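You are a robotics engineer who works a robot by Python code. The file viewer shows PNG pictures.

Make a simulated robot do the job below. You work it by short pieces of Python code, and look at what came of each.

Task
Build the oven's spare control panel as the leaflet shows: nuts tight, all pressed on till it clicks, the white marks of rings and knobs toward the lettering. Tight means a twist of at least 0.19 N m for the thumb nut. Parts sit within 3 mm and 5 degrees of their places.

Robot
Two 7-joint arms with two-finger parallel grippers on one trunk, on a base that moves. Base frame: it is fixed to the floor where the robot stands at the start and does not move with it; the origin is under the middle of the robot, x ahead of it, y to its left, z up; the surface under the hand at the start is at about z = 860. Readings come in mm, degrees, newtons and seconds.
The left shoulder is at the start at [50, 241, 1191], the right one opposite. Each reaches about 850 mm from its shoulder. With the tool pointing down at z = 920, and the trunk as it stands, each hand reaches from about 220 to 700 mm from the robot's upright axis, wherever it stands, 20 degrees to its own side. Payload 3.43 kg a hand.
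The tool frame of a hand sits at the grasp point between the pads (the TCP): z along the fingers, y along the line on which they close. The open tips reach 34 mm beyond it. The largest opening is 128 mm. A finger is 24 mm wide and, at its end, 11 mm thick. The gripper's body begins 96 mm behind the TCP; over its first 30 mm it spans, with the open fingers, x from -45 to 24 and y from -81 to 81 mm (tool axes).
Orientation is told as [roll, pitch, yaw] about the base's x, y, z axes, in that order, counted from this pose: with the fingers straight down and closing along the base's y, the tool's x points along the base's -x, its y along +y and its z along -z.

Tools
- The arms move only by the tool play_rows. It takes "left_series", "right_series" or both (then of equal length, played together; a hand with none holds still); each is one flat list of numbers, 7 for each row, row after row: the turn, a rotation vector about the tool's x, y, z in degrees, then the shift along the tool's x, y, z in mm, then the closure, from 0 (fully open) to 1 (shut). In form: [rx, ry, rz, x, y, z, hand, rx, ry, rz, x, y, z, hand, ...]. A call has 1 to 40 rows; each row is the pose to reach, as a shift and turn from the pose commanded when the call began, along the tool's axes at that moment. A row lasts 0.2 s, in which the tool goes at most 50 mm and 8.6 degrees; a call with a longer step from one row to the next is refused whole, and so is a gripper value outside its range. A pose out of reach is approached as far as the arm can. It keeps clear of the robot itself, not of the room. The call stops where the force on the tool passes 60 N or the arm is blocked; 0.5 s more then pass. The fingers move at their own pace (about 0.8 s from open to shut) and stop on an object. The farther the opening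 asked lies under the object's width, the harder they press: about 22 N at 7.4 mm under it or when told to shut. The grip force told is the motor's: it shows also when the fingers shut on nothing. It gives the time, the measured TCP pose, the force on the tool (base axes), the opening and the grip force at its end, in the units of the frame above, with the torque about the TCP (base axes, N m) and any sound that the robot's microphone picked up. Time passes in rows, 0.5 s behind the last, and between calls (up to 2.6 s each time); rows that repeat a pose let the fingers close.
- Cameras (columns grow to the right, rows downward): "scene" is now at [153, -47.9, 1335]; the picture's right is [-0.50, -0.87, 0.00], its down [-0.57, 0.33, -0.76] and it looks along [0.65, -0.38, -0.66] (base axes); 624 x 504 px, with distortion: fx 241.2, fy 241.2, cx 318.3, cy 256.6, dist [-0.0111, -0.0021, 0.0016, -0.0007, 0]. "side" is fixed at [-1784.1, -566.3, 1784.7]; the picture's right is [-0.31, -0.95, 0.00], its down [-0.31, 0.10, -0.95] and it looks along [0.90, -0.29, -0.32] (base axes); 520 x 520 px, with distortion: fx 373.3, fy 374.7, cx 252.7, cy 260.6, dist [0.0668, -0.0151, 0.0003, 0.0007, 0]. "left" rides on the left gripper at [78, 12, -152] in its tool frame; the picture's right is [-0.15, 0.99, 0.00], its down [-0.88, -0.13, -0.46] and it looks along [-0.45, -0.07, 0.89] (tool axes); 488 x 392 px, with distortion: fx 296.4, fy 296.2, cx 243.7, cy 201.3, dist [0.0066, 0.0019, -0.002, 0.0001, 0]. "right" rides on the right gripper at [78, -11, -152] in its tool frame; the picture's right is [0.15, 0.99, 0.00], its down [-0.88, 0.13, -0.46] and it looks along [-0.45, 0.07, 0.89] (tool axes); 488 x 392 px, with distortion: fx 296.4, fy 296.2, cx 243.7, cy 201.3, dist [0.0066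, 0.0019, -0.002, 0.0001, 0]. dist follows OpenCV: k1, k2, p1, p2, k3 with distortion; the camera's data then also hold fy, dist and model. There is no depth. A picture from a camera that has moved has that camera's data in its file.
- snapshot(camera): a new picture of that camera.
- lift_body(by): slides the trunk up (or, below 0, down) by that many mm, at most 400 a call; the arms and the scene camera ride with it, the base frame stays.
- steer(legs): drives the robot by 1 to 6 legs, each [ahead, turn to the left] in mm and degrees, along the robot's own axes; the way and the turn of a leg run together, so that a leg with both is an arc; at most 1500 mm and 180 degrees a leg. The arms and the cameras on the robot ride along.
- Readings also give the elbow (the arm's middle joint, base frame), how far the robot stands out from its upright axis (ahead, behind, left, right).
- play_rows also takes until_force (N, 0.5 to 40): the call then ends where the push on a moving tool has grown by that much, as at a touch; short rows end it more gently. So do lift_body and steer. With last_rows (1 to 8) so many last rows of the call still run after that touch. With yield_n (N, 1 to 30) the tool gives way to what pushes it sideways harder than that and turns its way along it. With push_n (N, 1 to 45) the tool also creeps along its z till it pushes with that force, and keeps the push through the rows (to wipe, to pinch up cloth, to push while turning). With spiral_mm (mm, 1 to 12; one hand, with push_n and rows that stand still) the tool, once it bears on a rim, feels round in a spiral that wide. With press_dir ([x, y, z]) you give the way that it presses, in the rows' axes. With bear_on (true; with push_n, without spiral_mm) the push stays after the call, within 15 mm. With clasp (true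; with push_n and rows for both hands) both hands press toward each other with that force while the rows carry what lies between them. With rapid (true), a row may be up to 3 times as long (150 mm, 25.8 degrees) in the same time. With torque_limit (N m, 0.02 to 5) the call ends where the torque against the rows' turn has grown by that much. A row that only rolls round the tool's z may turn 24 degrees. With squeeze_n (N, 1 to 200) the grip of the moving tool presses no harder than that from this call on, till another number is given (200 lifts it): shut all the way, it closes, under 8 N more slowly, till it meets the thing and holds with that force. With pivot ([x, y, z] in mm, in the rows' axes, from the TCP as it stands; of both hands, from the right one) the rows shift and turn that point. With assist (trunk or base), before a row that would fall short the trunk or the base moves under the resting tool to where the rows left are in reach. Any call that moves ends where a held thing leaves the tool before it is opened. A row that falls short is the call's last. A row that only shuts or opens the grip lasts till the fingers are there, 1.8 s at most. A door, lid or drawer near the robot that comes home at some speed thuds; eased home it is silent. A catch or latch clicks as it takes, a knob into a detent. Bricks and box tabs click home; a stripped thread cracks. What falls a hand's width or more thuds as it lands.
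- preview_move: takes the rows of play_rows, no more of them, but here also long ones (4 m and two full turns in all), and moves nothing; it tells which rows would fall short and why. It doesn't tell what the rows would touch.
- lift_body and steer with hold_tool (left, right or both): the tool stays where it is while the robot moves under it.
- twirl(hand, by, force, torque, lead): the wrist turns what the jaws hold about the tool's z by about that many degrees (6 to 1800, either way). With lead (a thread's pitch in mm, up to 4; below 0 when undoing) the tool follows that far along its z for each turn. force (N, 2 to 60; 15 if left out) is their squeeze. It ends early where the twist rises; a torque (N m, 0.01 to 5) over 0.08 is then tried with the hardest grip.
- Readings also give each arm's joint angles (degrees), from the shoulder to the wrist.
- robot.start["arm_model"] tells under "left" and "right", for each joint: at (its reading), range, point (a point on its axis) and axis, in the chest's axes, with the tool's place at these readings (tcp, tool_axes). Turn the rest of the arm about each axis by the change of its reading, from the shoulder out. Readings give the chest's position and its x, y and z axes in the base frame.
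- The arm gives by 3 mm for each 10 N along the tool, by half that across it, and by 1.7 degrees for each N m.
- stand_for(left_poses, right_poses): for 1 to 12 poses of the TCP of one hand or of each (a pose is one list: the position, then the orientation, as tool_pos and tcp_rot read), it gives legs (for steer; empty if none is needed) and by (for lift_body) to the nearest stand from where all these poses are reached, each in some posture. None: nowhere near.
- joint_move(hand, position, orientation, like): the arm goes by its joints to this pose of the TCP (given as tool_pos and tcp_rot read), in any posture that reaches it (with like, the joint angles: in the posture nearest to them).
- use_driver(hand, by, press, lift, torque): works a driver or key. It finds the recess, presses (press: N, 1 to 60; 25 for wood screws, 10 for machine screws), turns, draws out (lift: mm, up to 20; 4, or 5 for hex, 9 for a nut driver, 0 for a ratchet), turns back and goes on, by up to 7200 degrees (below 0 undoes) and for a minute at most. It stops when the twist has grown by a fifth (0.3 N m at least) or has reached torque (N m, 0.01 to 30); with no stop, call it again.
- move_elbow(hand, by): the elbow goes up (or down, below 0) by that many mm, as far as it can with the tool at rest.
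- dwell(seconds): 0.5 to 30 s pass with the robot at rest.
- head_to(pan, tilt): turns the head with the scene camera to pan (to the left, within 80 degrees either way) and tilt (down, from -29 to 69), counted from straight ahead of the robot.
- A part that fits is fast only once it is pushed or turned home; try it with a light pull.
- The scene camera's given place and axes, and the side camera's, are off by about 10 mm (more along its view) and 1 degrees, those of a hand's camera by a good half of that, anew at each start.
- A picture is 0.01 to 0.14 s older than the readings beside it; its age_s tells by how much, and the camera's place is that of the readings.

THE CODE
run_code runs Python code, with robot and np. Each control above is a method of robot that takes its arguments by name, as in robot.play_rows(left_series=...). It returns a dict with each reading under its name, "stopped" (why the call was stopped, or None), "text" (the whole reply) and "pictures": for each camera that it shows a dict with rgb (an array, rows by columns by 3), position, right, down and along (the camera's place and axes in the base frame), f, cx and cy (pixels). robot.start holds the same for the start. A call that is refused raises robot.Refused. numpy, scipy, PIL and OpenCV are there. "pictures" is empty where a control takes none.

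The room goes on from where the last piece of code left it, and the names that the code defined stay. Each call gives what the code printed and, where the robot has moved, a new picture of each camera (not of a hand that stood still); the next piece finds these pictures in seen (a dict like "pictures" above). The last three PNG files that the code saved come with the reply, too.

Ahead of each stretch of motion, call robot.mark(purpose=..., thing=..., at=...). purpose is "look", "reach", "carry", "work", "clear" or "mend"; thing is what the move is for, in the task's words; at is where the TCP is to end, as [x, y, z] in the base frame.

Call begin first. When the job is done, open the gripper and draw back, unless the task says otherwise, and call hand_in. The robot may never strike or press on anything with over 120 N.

Request:
begin()

```text
The code runs in /workdir/runs/start0.
time: 0.0
left_tool_pos: [440.4, -26.3, 1155.8]
left_tcp_rot: [0.0, 0.1, 0.2]
left_wrist_force: [-0.6, 0.6, -0.2]
left_moment: [0.0, 0.0, 0.02]
left_opening: 128.0
left_grip_force: 0.1
left_joint angles: [102.6, 1.6, -68.1, 73.0, 96.4, -114.6, 75.3]
left_elbow: [348.9, 231.8, 1266.0]
right_tool_pos: [249.9, -363.5, 1104.3]
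right_tcp_rot: [0.1, 0.0, 0.1]
right_wrist_force: [0.4, 0.1, 0.2]
right_moment: [-0.01, -0.02, 0.01]
right_opening: 128.1
right_grip_force: 0.1
right_joint angles: [40.1, 100.3, -8.3, 133.6, 119.0, -106.8, 43.6]
right_elbow: [32.6, -547.2, 1242.3]
trunk travel left (down, up): [-363.0, 38.0]
robot x, y, heading: [0.2, 0.6, 0.1]
stands out: [485.0, 280.0, 300.0, 615.0]
chest position: [0.4, -0.1, 1191.2]
chest axes: [[1.0, 0.0, 0.0], [0.0, 1.0, 0.0], [0.0, 0.0, 1.0]]
head pan, tilt: [-30.0, 41.0]
at 0 s; pictures: scene, right, left, side
```

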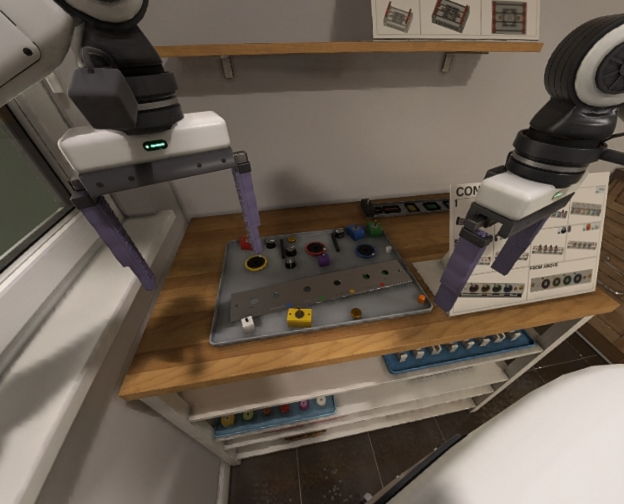

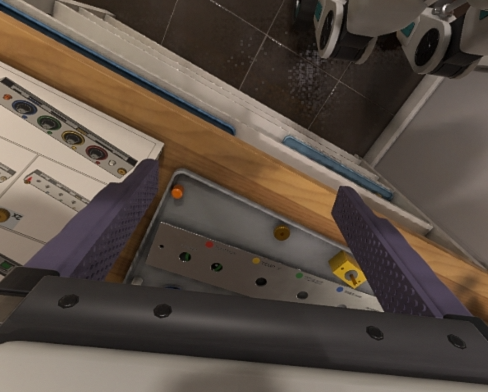

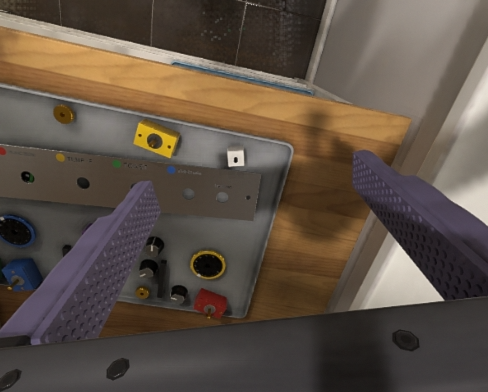

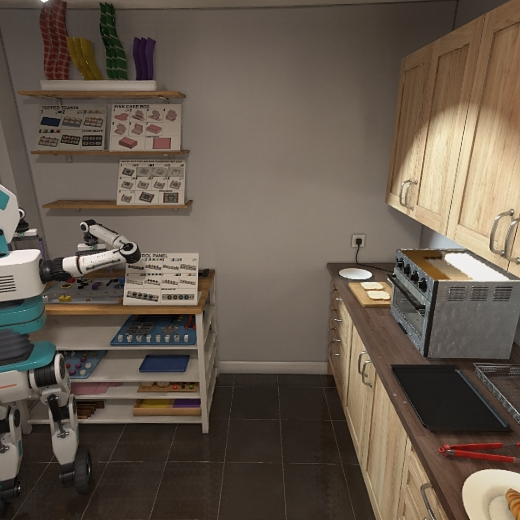

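```python
import cv2, numpy as np
from PIL import Image
print(robot.start.keys())
P=robot.start['pictures']
for k,v in P.items():
    print(k,{a:(b if a!='rgb' else b.shape) for a,b in v.items()})
def crop(p,x0,y0,x1,y1,s,name):
    im=p['rgb'] if isinstance(p,dict) else p
    c=im[y0:y1,x0:x1]
    c=cv2.resize(c,None,fx=s,fy=s,interpolation=cv2.INTER_CUBIC)
    Image.fromarray(c).save(name)
crop(P['scene'],430,160,624,330,6,'a.png')
crop(P['scene'],200,190,450,360,5,'b.png')
crop(P['side'],110,240,210,315,10,'c.png')
print(robot.start['arm_model'])
```

```text
dict_keys(['stopped', 'text', 'time', 'left_tool_pos', 'left_tcp_rot', 'left_wrist_force', 'left_moment', 'left_opening', 'left_grip_force', 'left_joint angles', 'left_elbow', 'right_tool_pos', 'right_tcp_rot', 'right_wrist_force', 'right_moment', 'right_opening', 'right_grip_force', 'right_joint angles', 'right_elbow', 'trunk travel left (down, up)', 'robot x, y, heading', 'stands out', 'chest position', 'chest axes', 'head pan, tilt', 'pictures', 'arm_model'])
scene {'position': array([ 153. ,  -47.9, 1335. ]), 'right': array([-0.4999, -0.8661,  0.    ]), 'down': array([-0.5677,  0.3277, -0.7552]), 'along': array([ 0.6541, -0.3776, -0.6555]), 'f': 241.2, 'cx': 318.3, 'cy': 256.6, 'fy': 241.2, 'dist': array([-0.0111, -0.0021,  0.0016, -0.0007,  0.    ]), 'model': 'radial', 'age_s': 0.022, 'rgb': (504, 624, 3)}
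right {'position': array([ 170.8, -374.8, 1256.3]), 'right': array([-1.466e-01,  9.892e-01,  4.000e-04]), 'down': array([0.8795, 0.1302, 0.4578]), 'along': array([ 0.4528,  0.0675, -0.8891]), 'f': 296.4, 'cx': 243.7, 'cy': 201.3, 'fy': 296.2, 'dist': array([ 0.0066,  0.0019, -0.002 ,  0.0001,  0.    ]), 'model': 'radial', 'age_s': 0.049, 'rgb': (392, 488, 3)}
left {'position': array([ 363.1,  -13.7, 1309. ]), 'right': array([1.441e-01, 9.896e-01, 6.000e-04]), 'down': array([ 0.8808, -0.1286,  0.4558]), 'along': array([ 0.4511, -0.0651, -0.8901]), 'f': 296.4, 'cx': 243.7, 'cy': 201.3, 'fy': 296.2, 'dist': array([ 0.0066,  0.0019, -0.002 ,  0.0001,  0.    ]), 'model': 'radial', 'age_s': 0.038, 'rgb': (392, 488, 3)}
side {'position': array([-1784.1,  -566.3,  1784.7]), 'right': array([-0.3067, -0.9518,  0.    ]), 'down': array([-0.307 ,  0.0989, -0.9466]), 'along': array([ 0.9009, -0.2903, -0.3225]), 'f': 373.3, 'cx': 252.7, 'cy': 260.6, 'fy': 374.7, 'dist': array([ 0.0668, -0.0151,  0.0003,  0.0007,  0.    ]), 'model': 'radial', 'age_s': 0.019, 'rgb': (520, 520, 3)}
{'left': {'at': [102.56, 1.6, -68.14, 73.01, 96.39, -114.61, 75.32], 'range': [[-66.0, 170.0], [-23.0, 147.0], [-147.0, 147.0], [2.0, 144.0], [-164.0, 164.0], [-115.0, 115.0], [-172.0, 172.0]], 'point': [[50.0, 176.7, 0.0], [50.0, 241.1, 0.0], [140.7, 243.7, 20.2], [351.4, 231.2, 74.7], [392.6, 152.8, 116.7], [439.9, -26.6, 201.7], [439.8, -26.6, 146.7]], 'axis': [[0.0, -1.0, 0.0], [-0.2174, 0.0, 0.9761], [-0.9757, -0.0279, -0.2173], [0.2119, -0.3722, -0.9036], [-0.2317, 0.8791, -0.4165], [-0.9671, -0.2544, 0.0011], [0.0011, 0.0003, 1.0]], 'slides': [False, False, False, False, False, False, False], 'tcp': [439.6, -26.6, -34.3], 'tool_axes': [[-1.0, -0.0011, 0.0011], [-0.0011, 1.0, -0.0003], [-0.0011, -0.0003,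 -1.0]]}, 'right': {'at': [40.14, 100.3, -8.27, 133.62, 119.0, -106.79, 43.61], 'range': [[-66.0, 170.0], [-23.0, 147.0], [-147.0, 147.0], [2.0, 144.0], [-164.0, 164.0], [-115.0, 115.0], [-172.0, 172.0]], 'point': [[50.0, -176.8, 0.0], [50.0, -241.2, 0.0], [39.3, -332.7, 12.7], [31.2, -546.7, 53.0], [107.8, -497.9, 90.0], [249.2, -363.2, 149.0], [249.3, -363.2, 94.0]], 'axis': [[0.0, -1.0, 0.0], [-0.7645, 0.0, -0.6446], [-0.1152, -0.9839, 0.1367], [-0.5176, 0.1769, 0.8371], [0.6933, 0.6601, 0.2891], [0.6895, -0.7243, 0.0004], [0.0004, -0.0001, -1.0]], 'slides': [False, False, False, False, False, False, False], 'tcp': [249.3, -363.3, -87.0], 'tool_axes': [[-1.0, 0.0004, -0.0004], [0.0004, 1.0, -0.0001], [0.0004, -0.0001, -1.0]]}}
at 0 s; pictures: a.png, b.png, c.png
```

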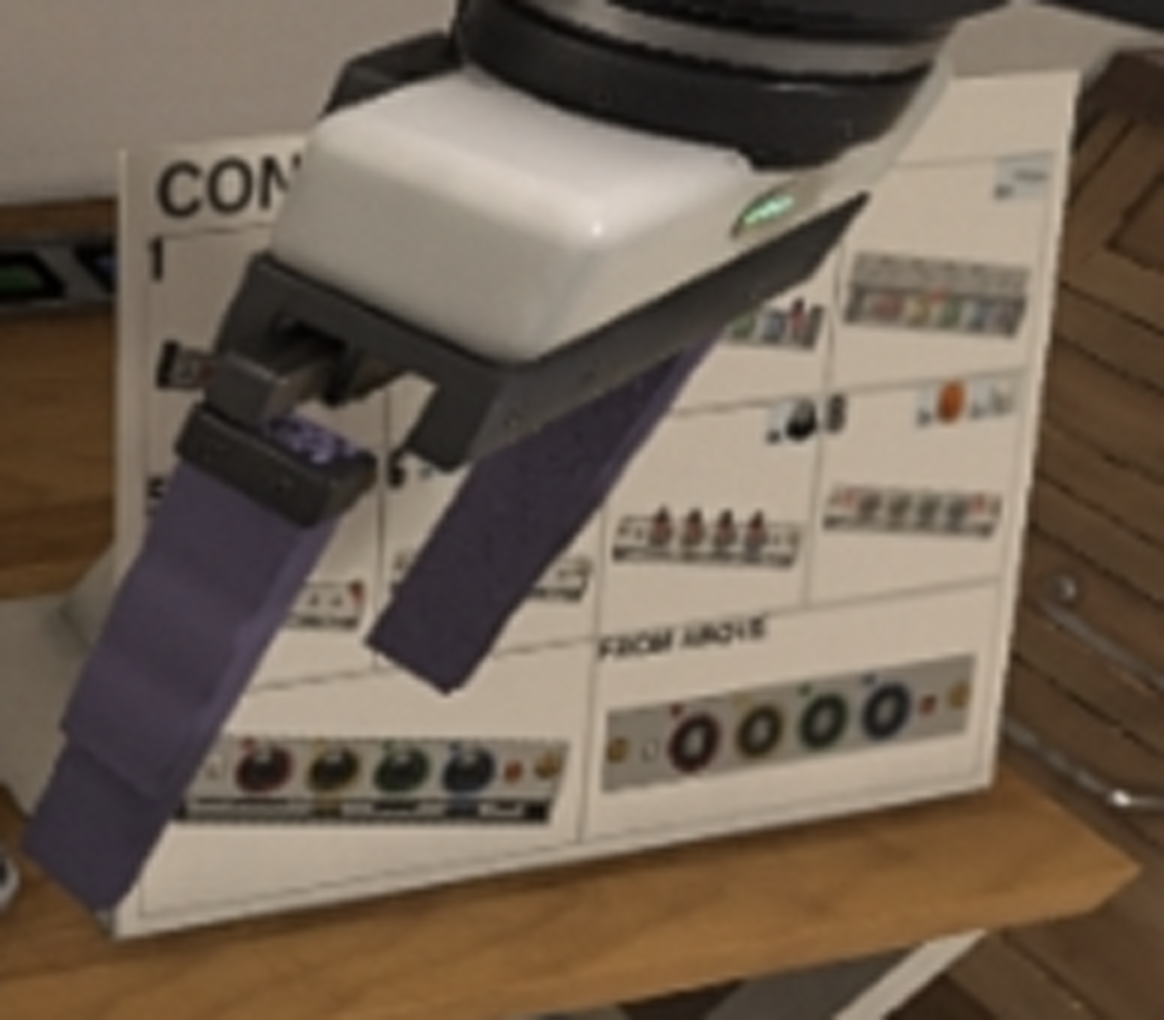

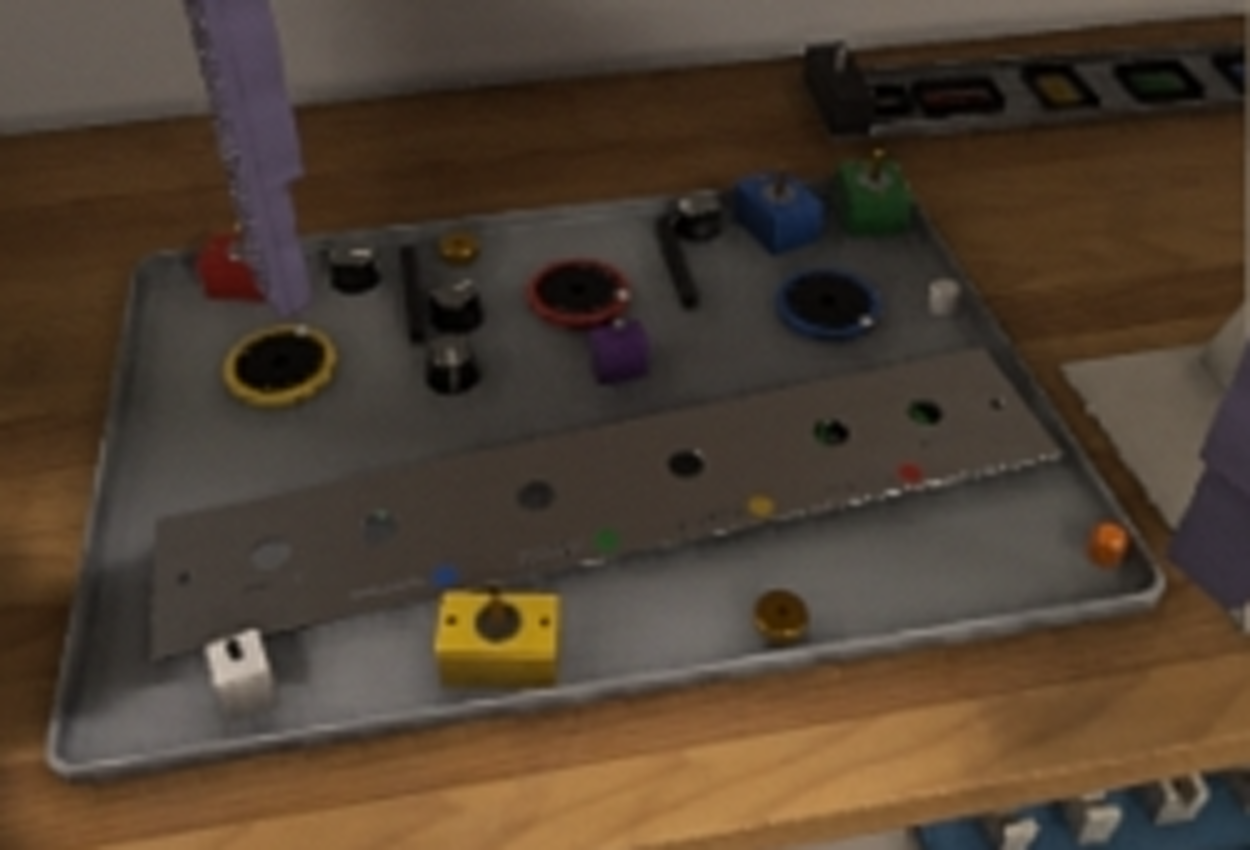

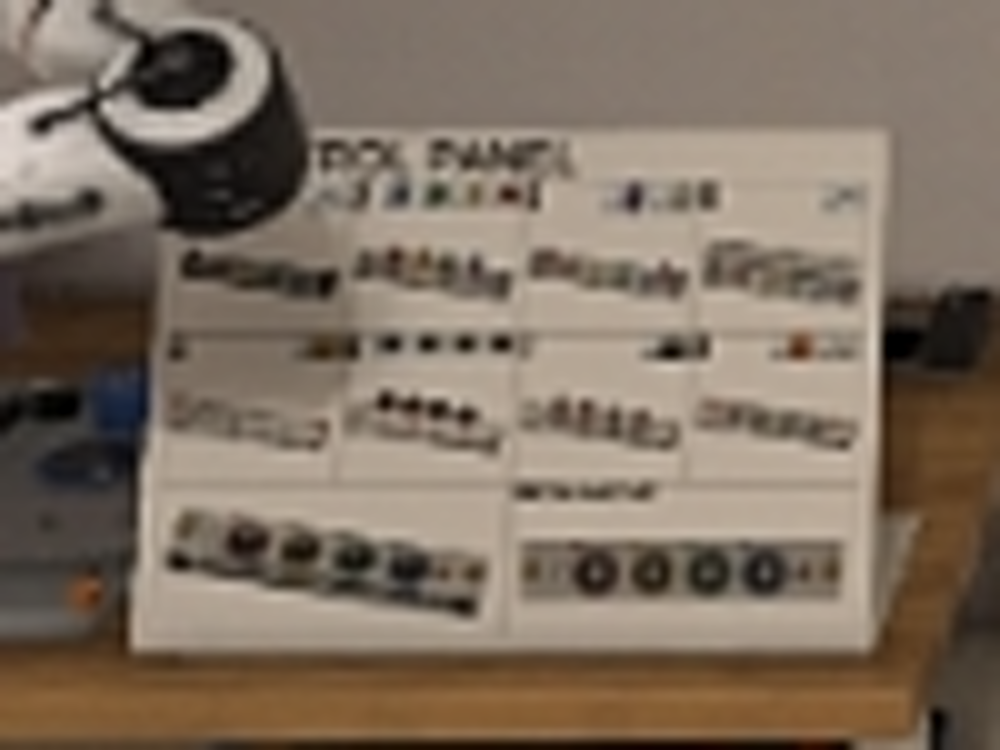

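```python
from scipy.spatial.transform import Rotation as Rot
def Kof(p): return np.array([[p['f'],0,p['cx']],[0,p.get('fy',p['f']),p['cy']],[0,0,1.]])
def Rof(p):
    M=np.array([p['right'],p['down'],p['along']],float)
    u,s,vt=np.linalg.svd(M); return u@vt
def proj(p,X):
    X=np.atleast_2d(np.array(X,float))
    c=(X-p['position'])@Rof(p).T
    x=c[:,0]/c[:,2]; y=c[:,1]/c[:,2]
    k1,k2,p1,p2,k3=p['dist']; r2=x*x+y*y
    rad=1+k1*r2+k2*r2**2+k3*r2**3
    xd=x*rad+2*p1*x*y+p2*(r2+2*x*x); yd=y*rad+p1*(r2+2*y*y)+2*p2*x*y
    return np.stack([p['f']*xd+p['cx'],p.get('fy',p['f'])*yd+p['cy']],1)
def ray(p,u,v):
    n=cv2.undistortPoints(np.array([[[u,v]]],float),Kof(p),np.array(p['dist'],float))[0,0]
    d=Rof(p).T@np.array([n[0],n[1],1]); return d/np.linalg.norm(d)
def bp(p,u,v,z):
    d=ray(p,u,v); o=np.array(p['position'],float); return o+d*(z-o[2])/d[2]
def tri(obs):
    A=np.zeros((3,3)); b=np.zeros(3)
    for p,u,v in obs:
        d=ray(p,u,v); M=np.eye(3)-np.outer(d,d); A+=M; b+=M@p['position']
    X=np.linalg.solve(A,b)
    return X,[np.round(proj(p,X)[0]-[u,v],1) for p,u,v in obs]
def rect(p,O,ex,ey,w,h,s):
    # plane image: pixel(i,j) -> O+ex*i/s+ey*j/s
    ii,jj=np.meshgrid(np.arange(int(w*s)),np.arange(int(h*s)))
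    X=np.array(O,float)+ii.reshape(-1,1)/s*np.array(ex,float)+jj.reshape(-1,1)/s*np.array(ey,float)
    uv=proj(p,X).astype(np.float32)
    return cv2.remap(p['rgb'],uv[:,0].reshape(ii.shape),uv[:,1].reshape(ii.shape),cv2.INTER_CUBIC)
def save(im,name): Image.fromarray(im).save(name)
S=P['scene']
for n,(u,v) in dict(tFL=(123,395),tFR=(619,304),tBL=(191,218),trFL=(211,344),trFR=(432,310),trBL=(228,242),trBR=(380,228),leafL=(449,316),leafR=(595,291),railL=(366,215)).items():
    print(n,np.round(bp(S,u,v,860)))
L=P['left'];R=P['right']
print(tri([(S,356.2,313),(L,64,114),(R,282,232)]))
print(tri([(S,247,320),(L,236,159)]))
print(tri([(S,422,298),(R,177,191)]))
print(tri([(S,256,263),(L,208,264)]))
print(tri([(S,337,283),(L,83,183),(R,261,282)]))
```

```text
tFL [472. 178. 860.]
tFR [  95. -886.  860.]
tBL [1052.  -23.  860.]
trFL [496.  17. 860.]
trFR [ 321. -460.  860.]
trBL [ 836. -105.  860.]
trBR [ 651. -584.  860.]
leafL [ 289. -481.  860.]
leafR [ 145. -885.  860.]
railL [ 744. -596.  860.]
(array([ 404.30668448, -283.23134573,  875.59578768]), [array([-3.9, -1.1]), array([-4.5, -2.3]), array([-1.3, -2.4])])
(array([516.19987804, -57.82575796, 857.80128709]), [array([-4. ,  2.3]), array([-6. ,  1.5])])
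(array([ 347.46721085, -437.55603993,  896.71599184]), [array([-0.8, -1.5]), array([ 0.6, -2.8])])
(array([ 775.52522482, -159.89399771,  784.6953933 ]), [array([-1.5,  1.2]), array([-2.6,  1.2])])
(array([ 508.52199386, -298.04409462,  873.95772291]), [array([-3.8, -1.7]), array([-3.6, -3.1]), array([-1.7, -2.3])])
at 0 s; pictures: none, as the robot has not moved
```

```python
D=P['side']
print('TR',tri([(S,609.5,172),(D,199,253)]))
print('BR',tri([(S,595,291),(D,197.3,305)]))
print('BL',tri([(S,449,316),(D,123,305)]))
print('BL',tri([(S,449,316),(R,164,143)]))
th=np.radians(-19.5)
EV=np.array([np.cos(th),np.sin(th),0]); EU=np.array([np.sin(th),-np.cos(th),0]); EZ=np.array([0,0,1.])
def W(u,v,z): return EU*u+EV*v+EZ*z
def UV(X): X=np.array(X,float); return np.array([X@EU,X@EV,X[2]])
save(rect(S,W(-400,1100,860),EU,-EV,1300,800,1),'a.png')
save(rect(L,W(-250,900,870),EU,-EV,650,500,2),'b.png')
crop(R,0,60,420,320,3,'c.png')
```

```text
TR (array([ 283.04082092, -904.45916687, 1126.51303577]), [array([-0.2,  0.4]), array([ 0. , -0.2])])
BR (array([ 143.34394601, -859.82223428,  869.21138674]), [array([-0.7,  1.7]), array([ 0.3, -0.8])])
BL (array([ 283.58612536, -465.87562706,  866.80968533]), [array([-1.2,  3. ]), array([ 0.8, -1.1])])
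BL (array([ 286.59714978, -458.67268063,  886.61917202]), [array([-1.3, -1.9]), array([ 0.6, -3.6])])
at 0 s; pictures: a.png, b.png, c.png
```

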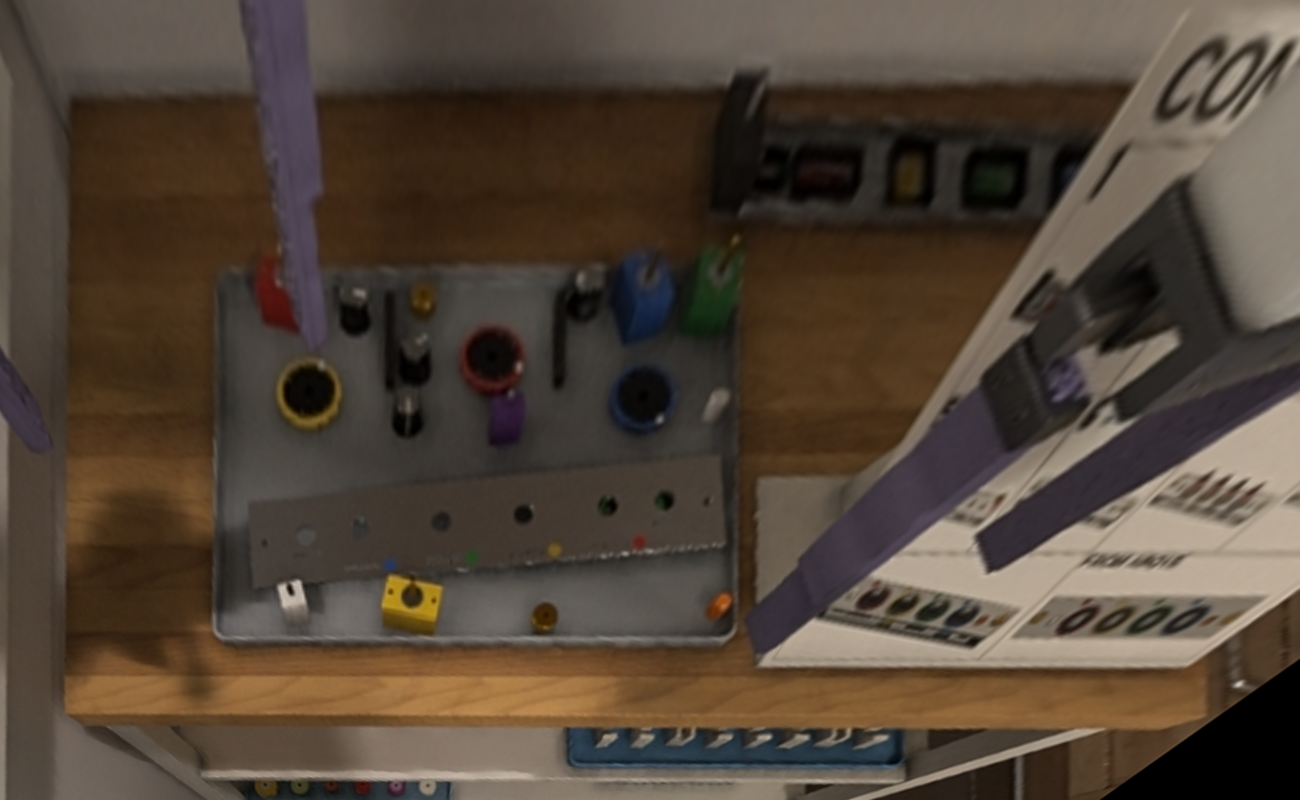

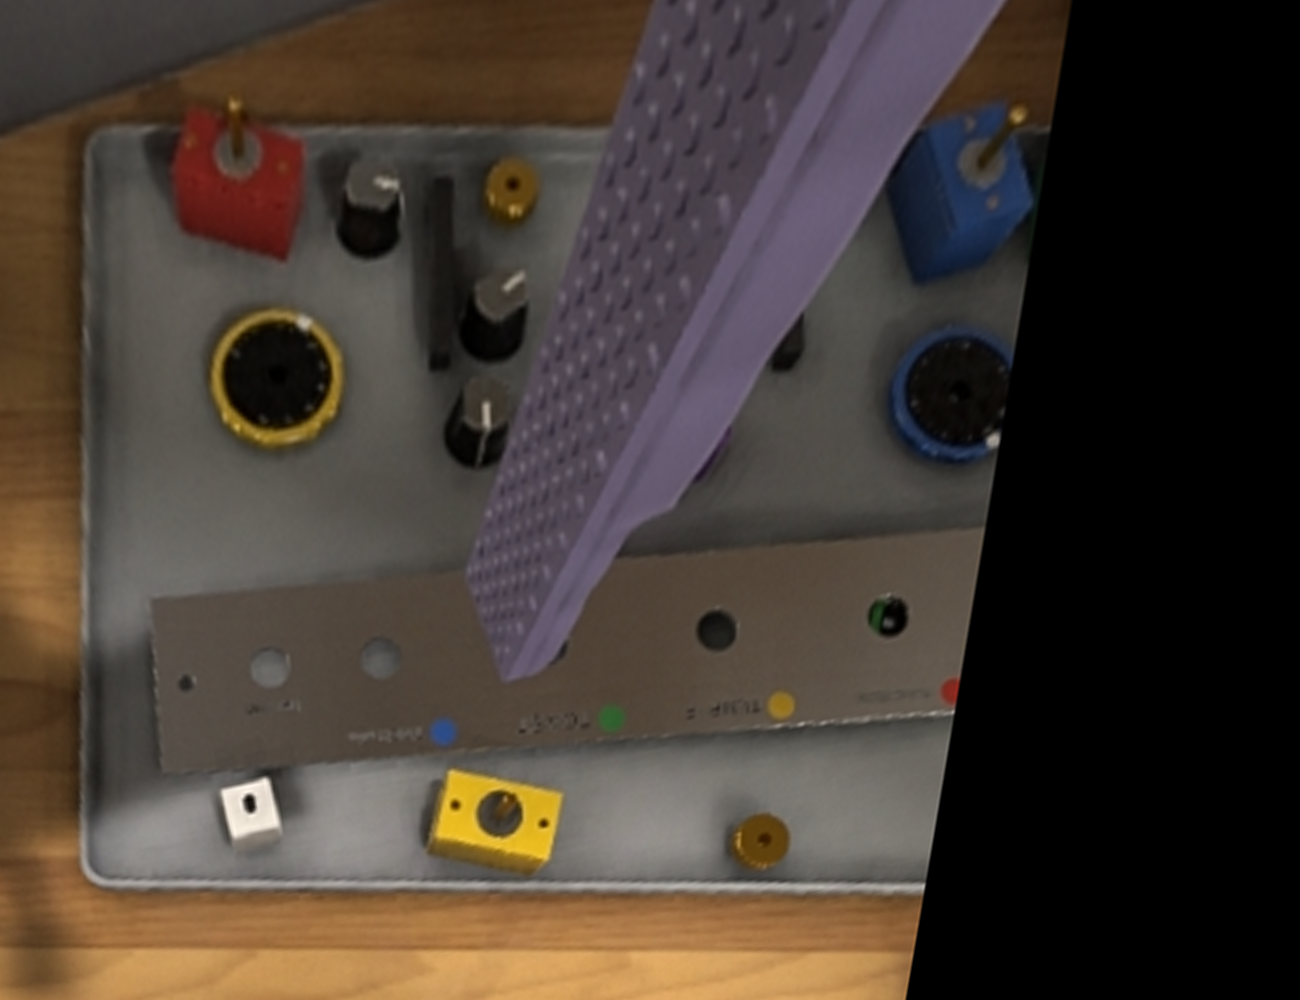

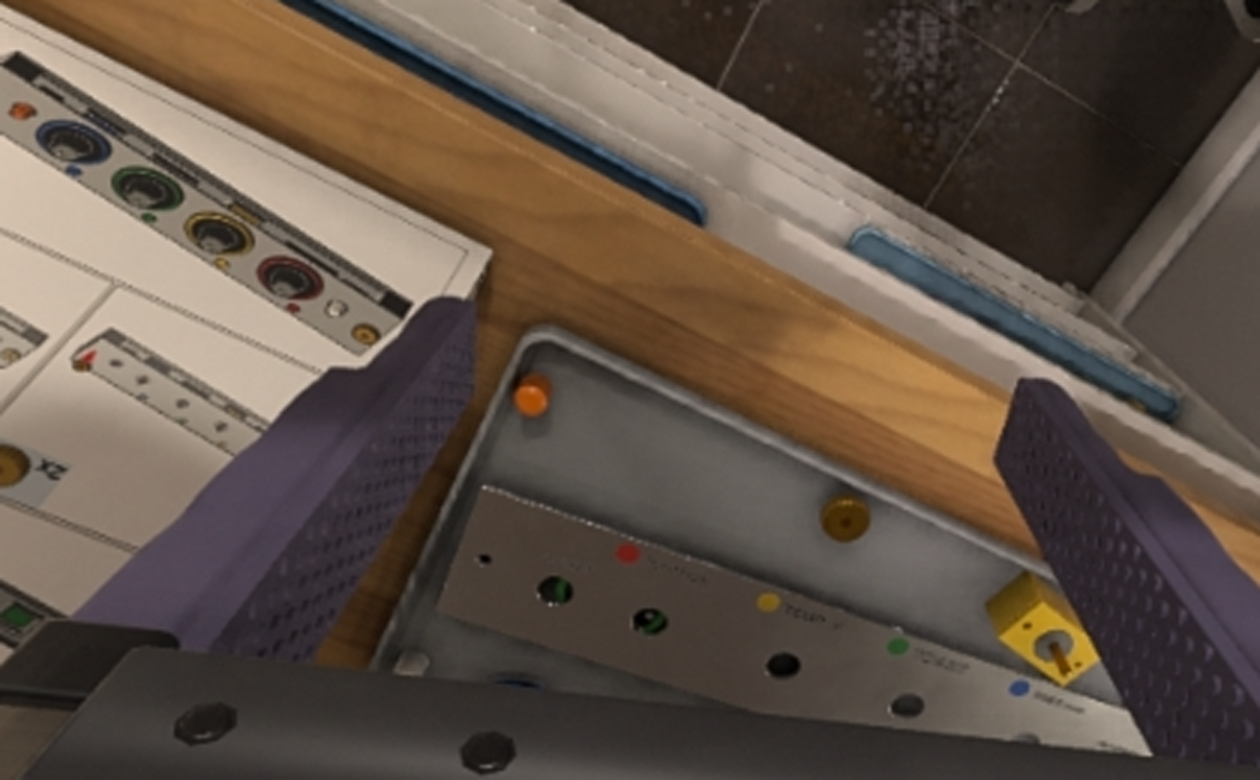

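```python
R0=np.diag([-1.,1,-1])
def Rm(rpy): return Rot.from_euler('xyz',rpy,degrees=True).as_matrix()@R0
def rpy(Rt): return Rot.from_matrix(Rt@R0).as_euler('xyz',degrees=True)
for n,(u,v) in dict(counter1=(330,378),counter2=(385,515),wallbase=(270,373),legFR=(207,432),wheel1=(82,492),wheel2=(8,505),legFL=(27,432)).items():
    print(n,np.round(UV(bp(D,u,v,0))), np.round(bp(D,u,v,0)))
print('wheelsR',np.round(bp(R,328,30,90)),np.round(bp(R,425,45,90)))
print('shelf',UV(tri([(S,543,47),(D,191,207)])[0]))
print('railR',UV(bp(D,207,277,860)),UV(bp(D,207,270,900)))
crop(D,0,170,230,520,4,'a.png'); crop(R,280,0,488,130,5,'b.png')
def pose(u,v,z,yaw=0,pitch=0): return list(map(float,W(u,v,z)))+[0,pitch,yaw-19.5]
for nm,ps in dict(center=[pose(545,915,900)],all=[pose(330,915,920),pose(545,915,900),pose(760,915,920)],left=[pose(330,915,920)],behindtray=[pose(-100,865,920),pose(320,865,920),pose(0,500,900),pose(300,500,900)]).items():
    for h in ('left_poses','right_poses'):
        try:
            r=robot.stand_for(**{h:ps}); print(nm,h,r['text'] if isinstance(r,dict) and 'text' in r else r)
        except Exception as e: print(nm,h,'ERR',e)
```

```text
counter1 [1653.  975.    0.] [  367. -1883.     0.]
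counter2 [1737.  -87.    0.] [ -661. -1608.     0.]
wallbase [1193. 1020.    0.] [  563. -1465.     0.]
legFR [787. 406.   0.] [ 120. -877.    0.]
wheel1 [196.  -5.   0.] [ -71. -183.    0.]
wheel2 [-140.  -75.    0.] [-24. 157.   0.]
legFL [-336.  398.    0.] [487. 184.   0.]
wheelsR [ 76. -99.  90.] [ 72. 246.  90.]
shelf [ 677.16081737  817.92048547 1347.12481513]
railR [750.90046915 866.83190092 860.        ] [748.33154885 895.29961738 900.        ]
center left_poses legs: [[0.0, -86.4], [1202.3, 0.0], [0.0, 56.4]]
by: 0.0
center right_poses legs: [[0.0, 81.9], [-530.3, 0.0], [0.0, -21.9]]
by: 0.0
all left_poses legs: None
by: None
all right_poses legs: None
by: None
left left_poses legs: [[0.0, -90.0], [300.0, 0.0]]
by: 0.0
left right_poses legs: [[0.0, -90.0], [300.0, 0.0], [0.0, 150.0]]
by: 0.0
behindtray left_poses legs: None
by: None
behindtray right_poses legs: None
by: None
at 0 s; pictures: scene, side, a.png, b.png
```

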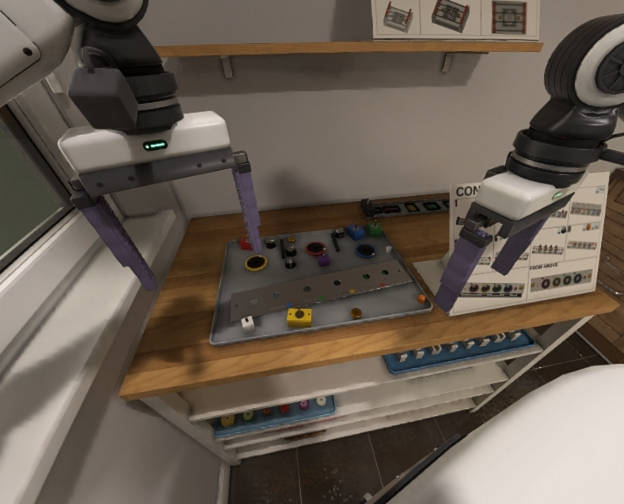

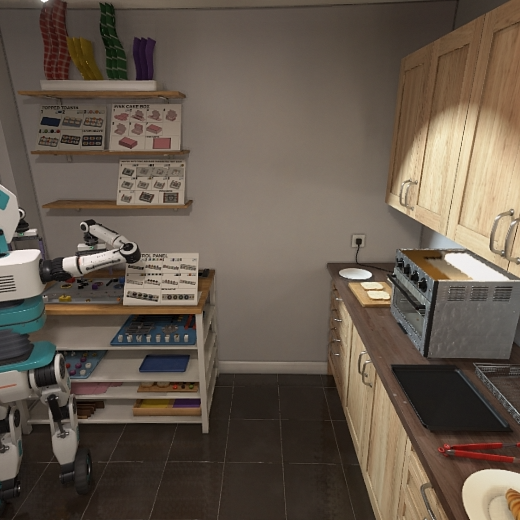

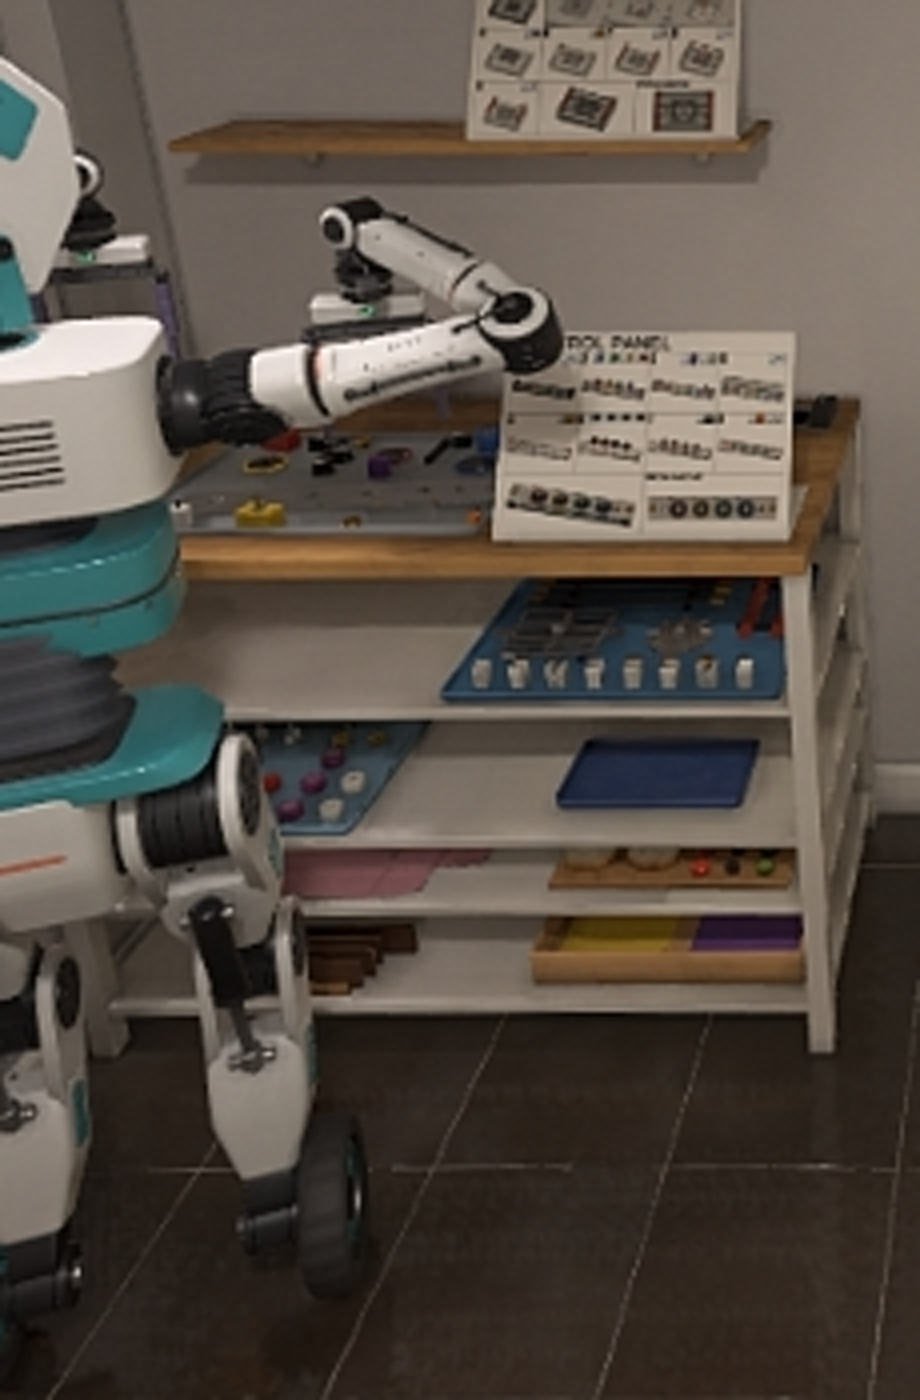

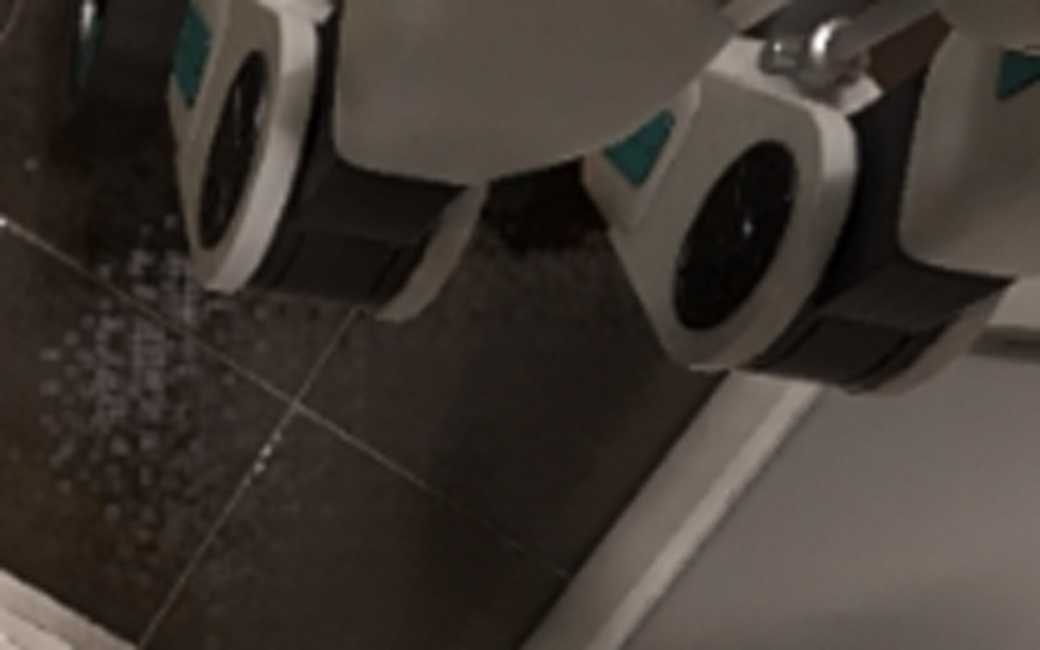

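```python
from scipy.spatial.transform import Slerp
from scipy.interpolate import PchipInterpolator
ST=dict(robot.start)
CMD={h:[np.array(ST[h+'_tool_pos'],float),Rm(ST[h+'_tcp_rot'])] for h in('left','right')}
GR={'left':0.,'right':0.}
LOG=[]
def upd(r):
    for k,v in r.items():
        if k not in('pictures',): ST[k]=v
    return r
def meas(h): return np.array(ST[h+'_tool_pos'],float),Rm(ST[h+'_tcp_rot'])
def sync(*hs):
    for h in hs or ('left','right'): CMD[h]=list(meas(h))
def clos(op): return float(np.clip(1-op/128.,0,1))
def TR(yaw=0,pitch=0,roll=0):
    # yaw relative to the bench normal; pitch>0 tips the fingers toward tool -x
    return Rot.from_euler('z',yaw-19.5,degrees=True).as_matrix()@Rot.from_euler('y',-pitch,degrees=True).as_matrix()@Rot.from_euler('x',roll,degrees=True).as_matrix()@R0
def path(h,wps,vmax=42,wmax=7.5,n=None,start=None):
    # wps: list of (pos,R or None,closure or None); smooth curve through them, eased at both ends
    p0,Rs=start or CMD[h]; ps=[p0]; Rs=[Rs]; gs=[GR[h]]
    for w in wps:
        ps.append(np.array(w[0],float) if w[0] is not None else ps[-1])
        Rs.append(w[1] if len(w)>1 and w[1] is not None else Rs[-1])
        gs.append(w[2] if len(w)>2 and w[2] is not None else gs[-1])
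    ps=np.array(ps); rots=Rot.from_matrix(Rs)
    d=[max(np.linalg.norm(ps[i+1]-ps[i])/vmax,np.degrees((rots[i].inv()*rots[i+1]).magnitude())/wmax,1e-3) for i in range(len(ps)-1)]
    t=np.r_[0,np.cumsum(d)]; T=t[-1]
    f=PchipInterpolator(t,ps) if len(t)>2 else (lambda s: ps[0]+np.outer(s/T,ps[1]-ps[0]))
    sl=Slerp(t,rots)
    N=n or max(1,int(np.ceil(T+(1.0 if T>1 else 0))))
    while True:
        w=np.ones(N)
        if N>=4: w[0]=w[-1]=0.5
        s=np.clip(np.cumsum(w)/w.sum()*T,0,T)
        pp=f(s); rr=sl(s); gg=np.interp(s,t,gs)
        dp=np.linalg.norm(np.diff(np.vstack([p0,pp]),axis=0),axis=1).max()
        ra=Rot.concatenate([rots[0],rr]); dr=max(np.degrees((ra[i].inv()*ra[i+1]).magnitude()) for i in range(N))
        if dp<=49 and dr<=8.5: break
        N+=1
    return [(pp[i],rr[i].as_matrix(),float(gg[i])) for i in range(N)]
def torows(h,poses):
    p0,Rb=CMD[h]; out=[]
    for p,Rr,g in poses:
        out+=list(Rot.from_matrix(Rb.T@Rr).as_rotvec(degrees=True))+list(Rb.T@(p-p0))+[g]
    return [float(x) for x in out]
def brief(r,hs=('left','right')):
    print('t',r.get('time'),'stopped:',r.get('stopped'))
    for h in hs:
        p,Rr=meas(h); e=rpy(Rr); e[2]+=19.5
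        print(' ',h,'uvz',np.round(UV(p),1),'rpy',np.round(e,1),'err',np.round(UV(p-CMD[h][0]),1),'F',np.round(UV(ST[h+'_wrist_force']),1),'M',ST[h+'_moment'],'op',ST[h+'_opening'],'gf',ST[h+'_grip_force'])
        print('    q',ST[h+'_joint angles'],'elbow',np.round(UV(ST[h+'_elbow'])))
    known=set(robot.start.keys())
    for ln in r['text'].split('\n'):
        if ln.split(':')[0] not in known: print('  >',ln)
def play(left=None,right=None,quiet=False,**kw):
    d={'left':left,'right':right}; hs=[h for h in d if d[h]]
    N=max(len(d[h]) for h in hs)
    for h in hs: d[h]=list(d[h])+[d[h][-1]]*(N-len(d[h]))
    r=None
    for i in range(0,N,40):
        a={h+'_series':torows(h,d[h][i:i+40]) for h in hs}
        r=upd(robot.play_rows(**a,**kw)); LOG.append(r)
        for h in hs:
            last=d[h][i:i+40][-1]; GR[h]=last[2]
            if r['stopped'] or 'push_n' in kw or 'yield_n' in kw: sync(h)
            else:
                CMD[h]=[last[0].copy(),last[1].copy()]
        if r['stopped']: break
    if not quiet: brief(r,hs)
    return r
def prev(left=None,right=None):
    d={'left':left,'right':right}; hs=[h for h in d if d[h]]
    N=max(len(d[h]) for h in hs)
    for h in hs: d[h]=list(d[h])+[d[h][-1]]*(N-len(d[h]))
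    r=robot.preview_move(**{h+'_series':torows(h,d[h][:40]) for h in hs}); print(N,'rows:',r['text']); return r
def mark(purpose,thing,at): robot.mark(purpose=purpose,thing=thing,at=[float(x) for x in at])
def campose(h,C,Rr):
    off=np.array([78,-11 if h=='right' else 12,-152.]); return C-Rr@off
Ra=TR(-8,24); pa=campose('right',W(490,250,1215),Ra)
Rb=TR(-8,48); pb=campose('right',W(510,255,1215),Rb)
print(UV(pa),UV(pb))
prev(right=path('right',[(pa,Ra),(pb,Rb)]))
```

```text
[ 497.62827926  383.31628913 1107.8665486 ] [ 522.09151681  420.07387448 1171.25744422]
12 rows: every row is in reach
at 0 s; pictures: scene, side
```

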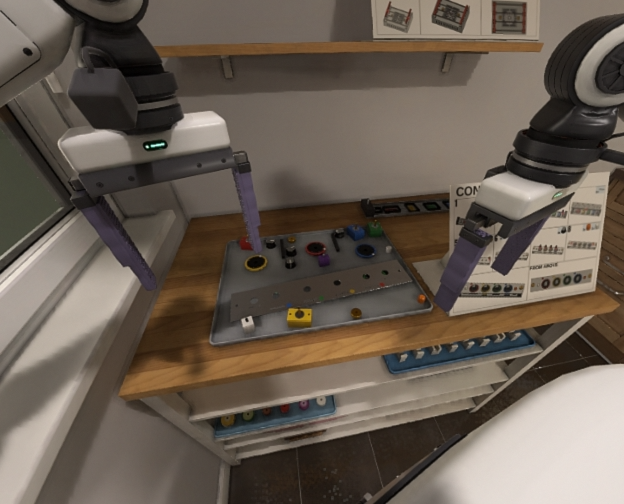

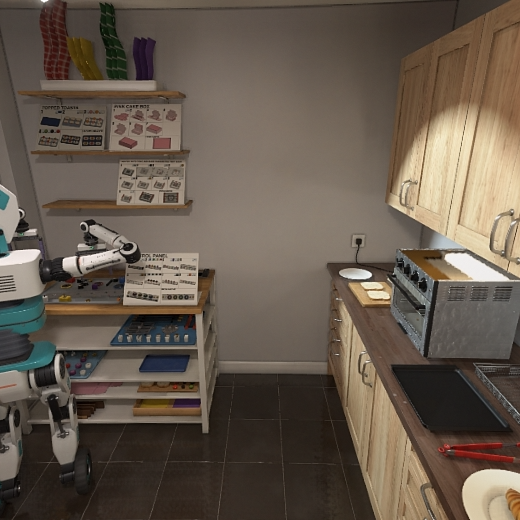

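```python
mark('look','leaflet',pa)
r=play(right=path('right',[(pa,Ra)]))
print(r['pictures'].keys())
A1=r['pictures']['right'] if 'right' in r['pictures'] else robot.snapshot(camera='right')['pictures']['right']
LO=W(343,570,1127); ley=W(0,423-570,866-1127); ley/=np.linalg.norm(ley)
save(rect(A1,LO-EU*15-ley*15,EU,ley,450,330,3),'a.png')
```

```text
t 2.0 stopped: None
  right uvz [ 501.2  381.7 1107.1] rpy [ -0.2 -24.1  -8.2] err [ 3.6 -1.6 -0.8] F [-0.3  0.1 -0.3] M [-0.02, 0.02, 0.0] op 128.1 gf 0.1
    q [82.0, 137.5, -62.0, 118.9, 101.2, -83.1, 12.5] elbow [ 489.    2. 1232.]
  > right joints allow a turn about the tool's z of: [160.0, -180.0]
dict_keys([])
at 2 s; pictures: scene, right, side, a.png
```

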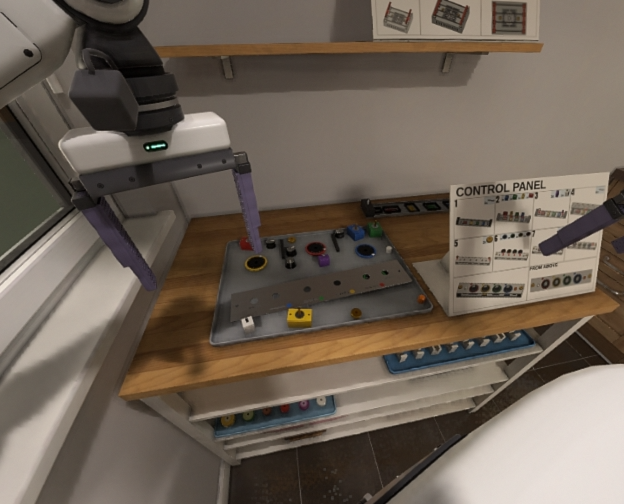

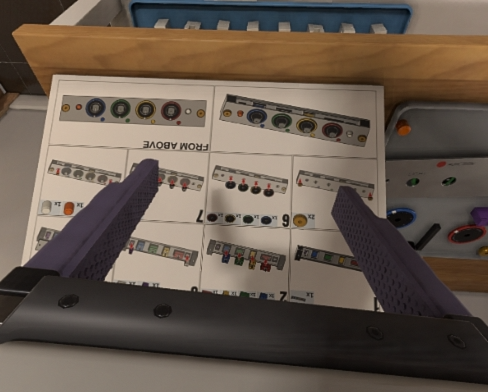

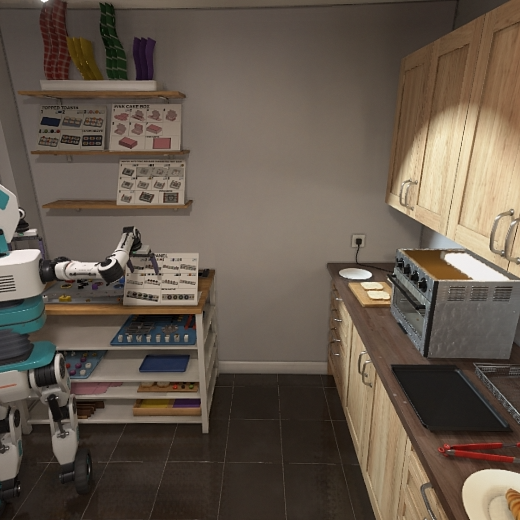

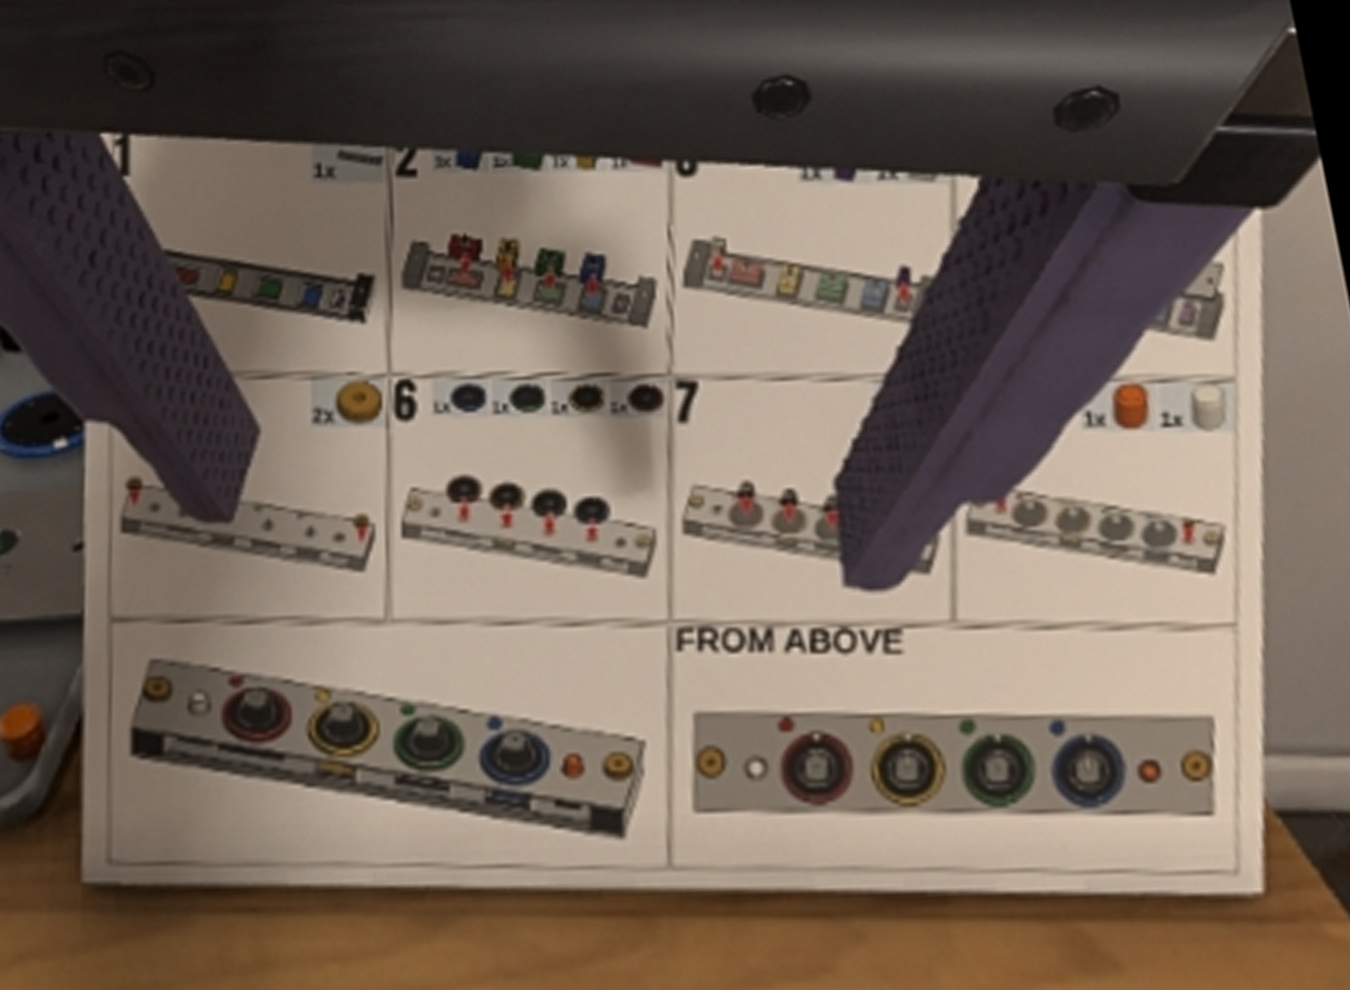

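```python
S1=seen['scene']
print(UV(tri([(S,449,316),(A1,384,86),(D,123,305)])[0]),UV(tri([(S,595,291),(A1,53,75),(D,197.3,305)])[0]))
Rb=TR(-8,52); pb=campose('right',W(515,305,1190),Rb); print(UV(pb))
mark('look','leaflet',pb)
r=play(right=path('right',[(pb,Rb)]))
def snap(c): return robot.snapshot(camera=c)['pictures'][c]
A2=snap('right')
save(rect(A2,LO+EU*10+ley*10,EU,ley,420,210,3.5),'a.png')
save(rect(A1,LO+EU*10+ley*180,EU,ley,420,110,3.5),'b.png')
```

```text
[345.78904729 432.1757407  865.28565604] [760.60211623 429.7965603  868.29590649]
[ 527.46019037  472.69712317 1157.88429453]
t 3.5 stopped: None
  right uvz [ 529.4  472.2 1157.9] rpy [ -0.2 -52.1  -7.9] err [ 2.  -0.5  0. ] F [-0.7 -0.  -0.8] M [0.0, 0.0, 0.01] op 128.1 gf 0.0
    q [92.1, 135.5, -68.5, 117.6, 89.5, -59.9, 12.0] elbow [ 498.    9. 1191.]
  > right joints allow a turn about the tool's z of: [160.0, -180.0]
at 4 s; pictures: scene, right, side, a.png, b.png
```

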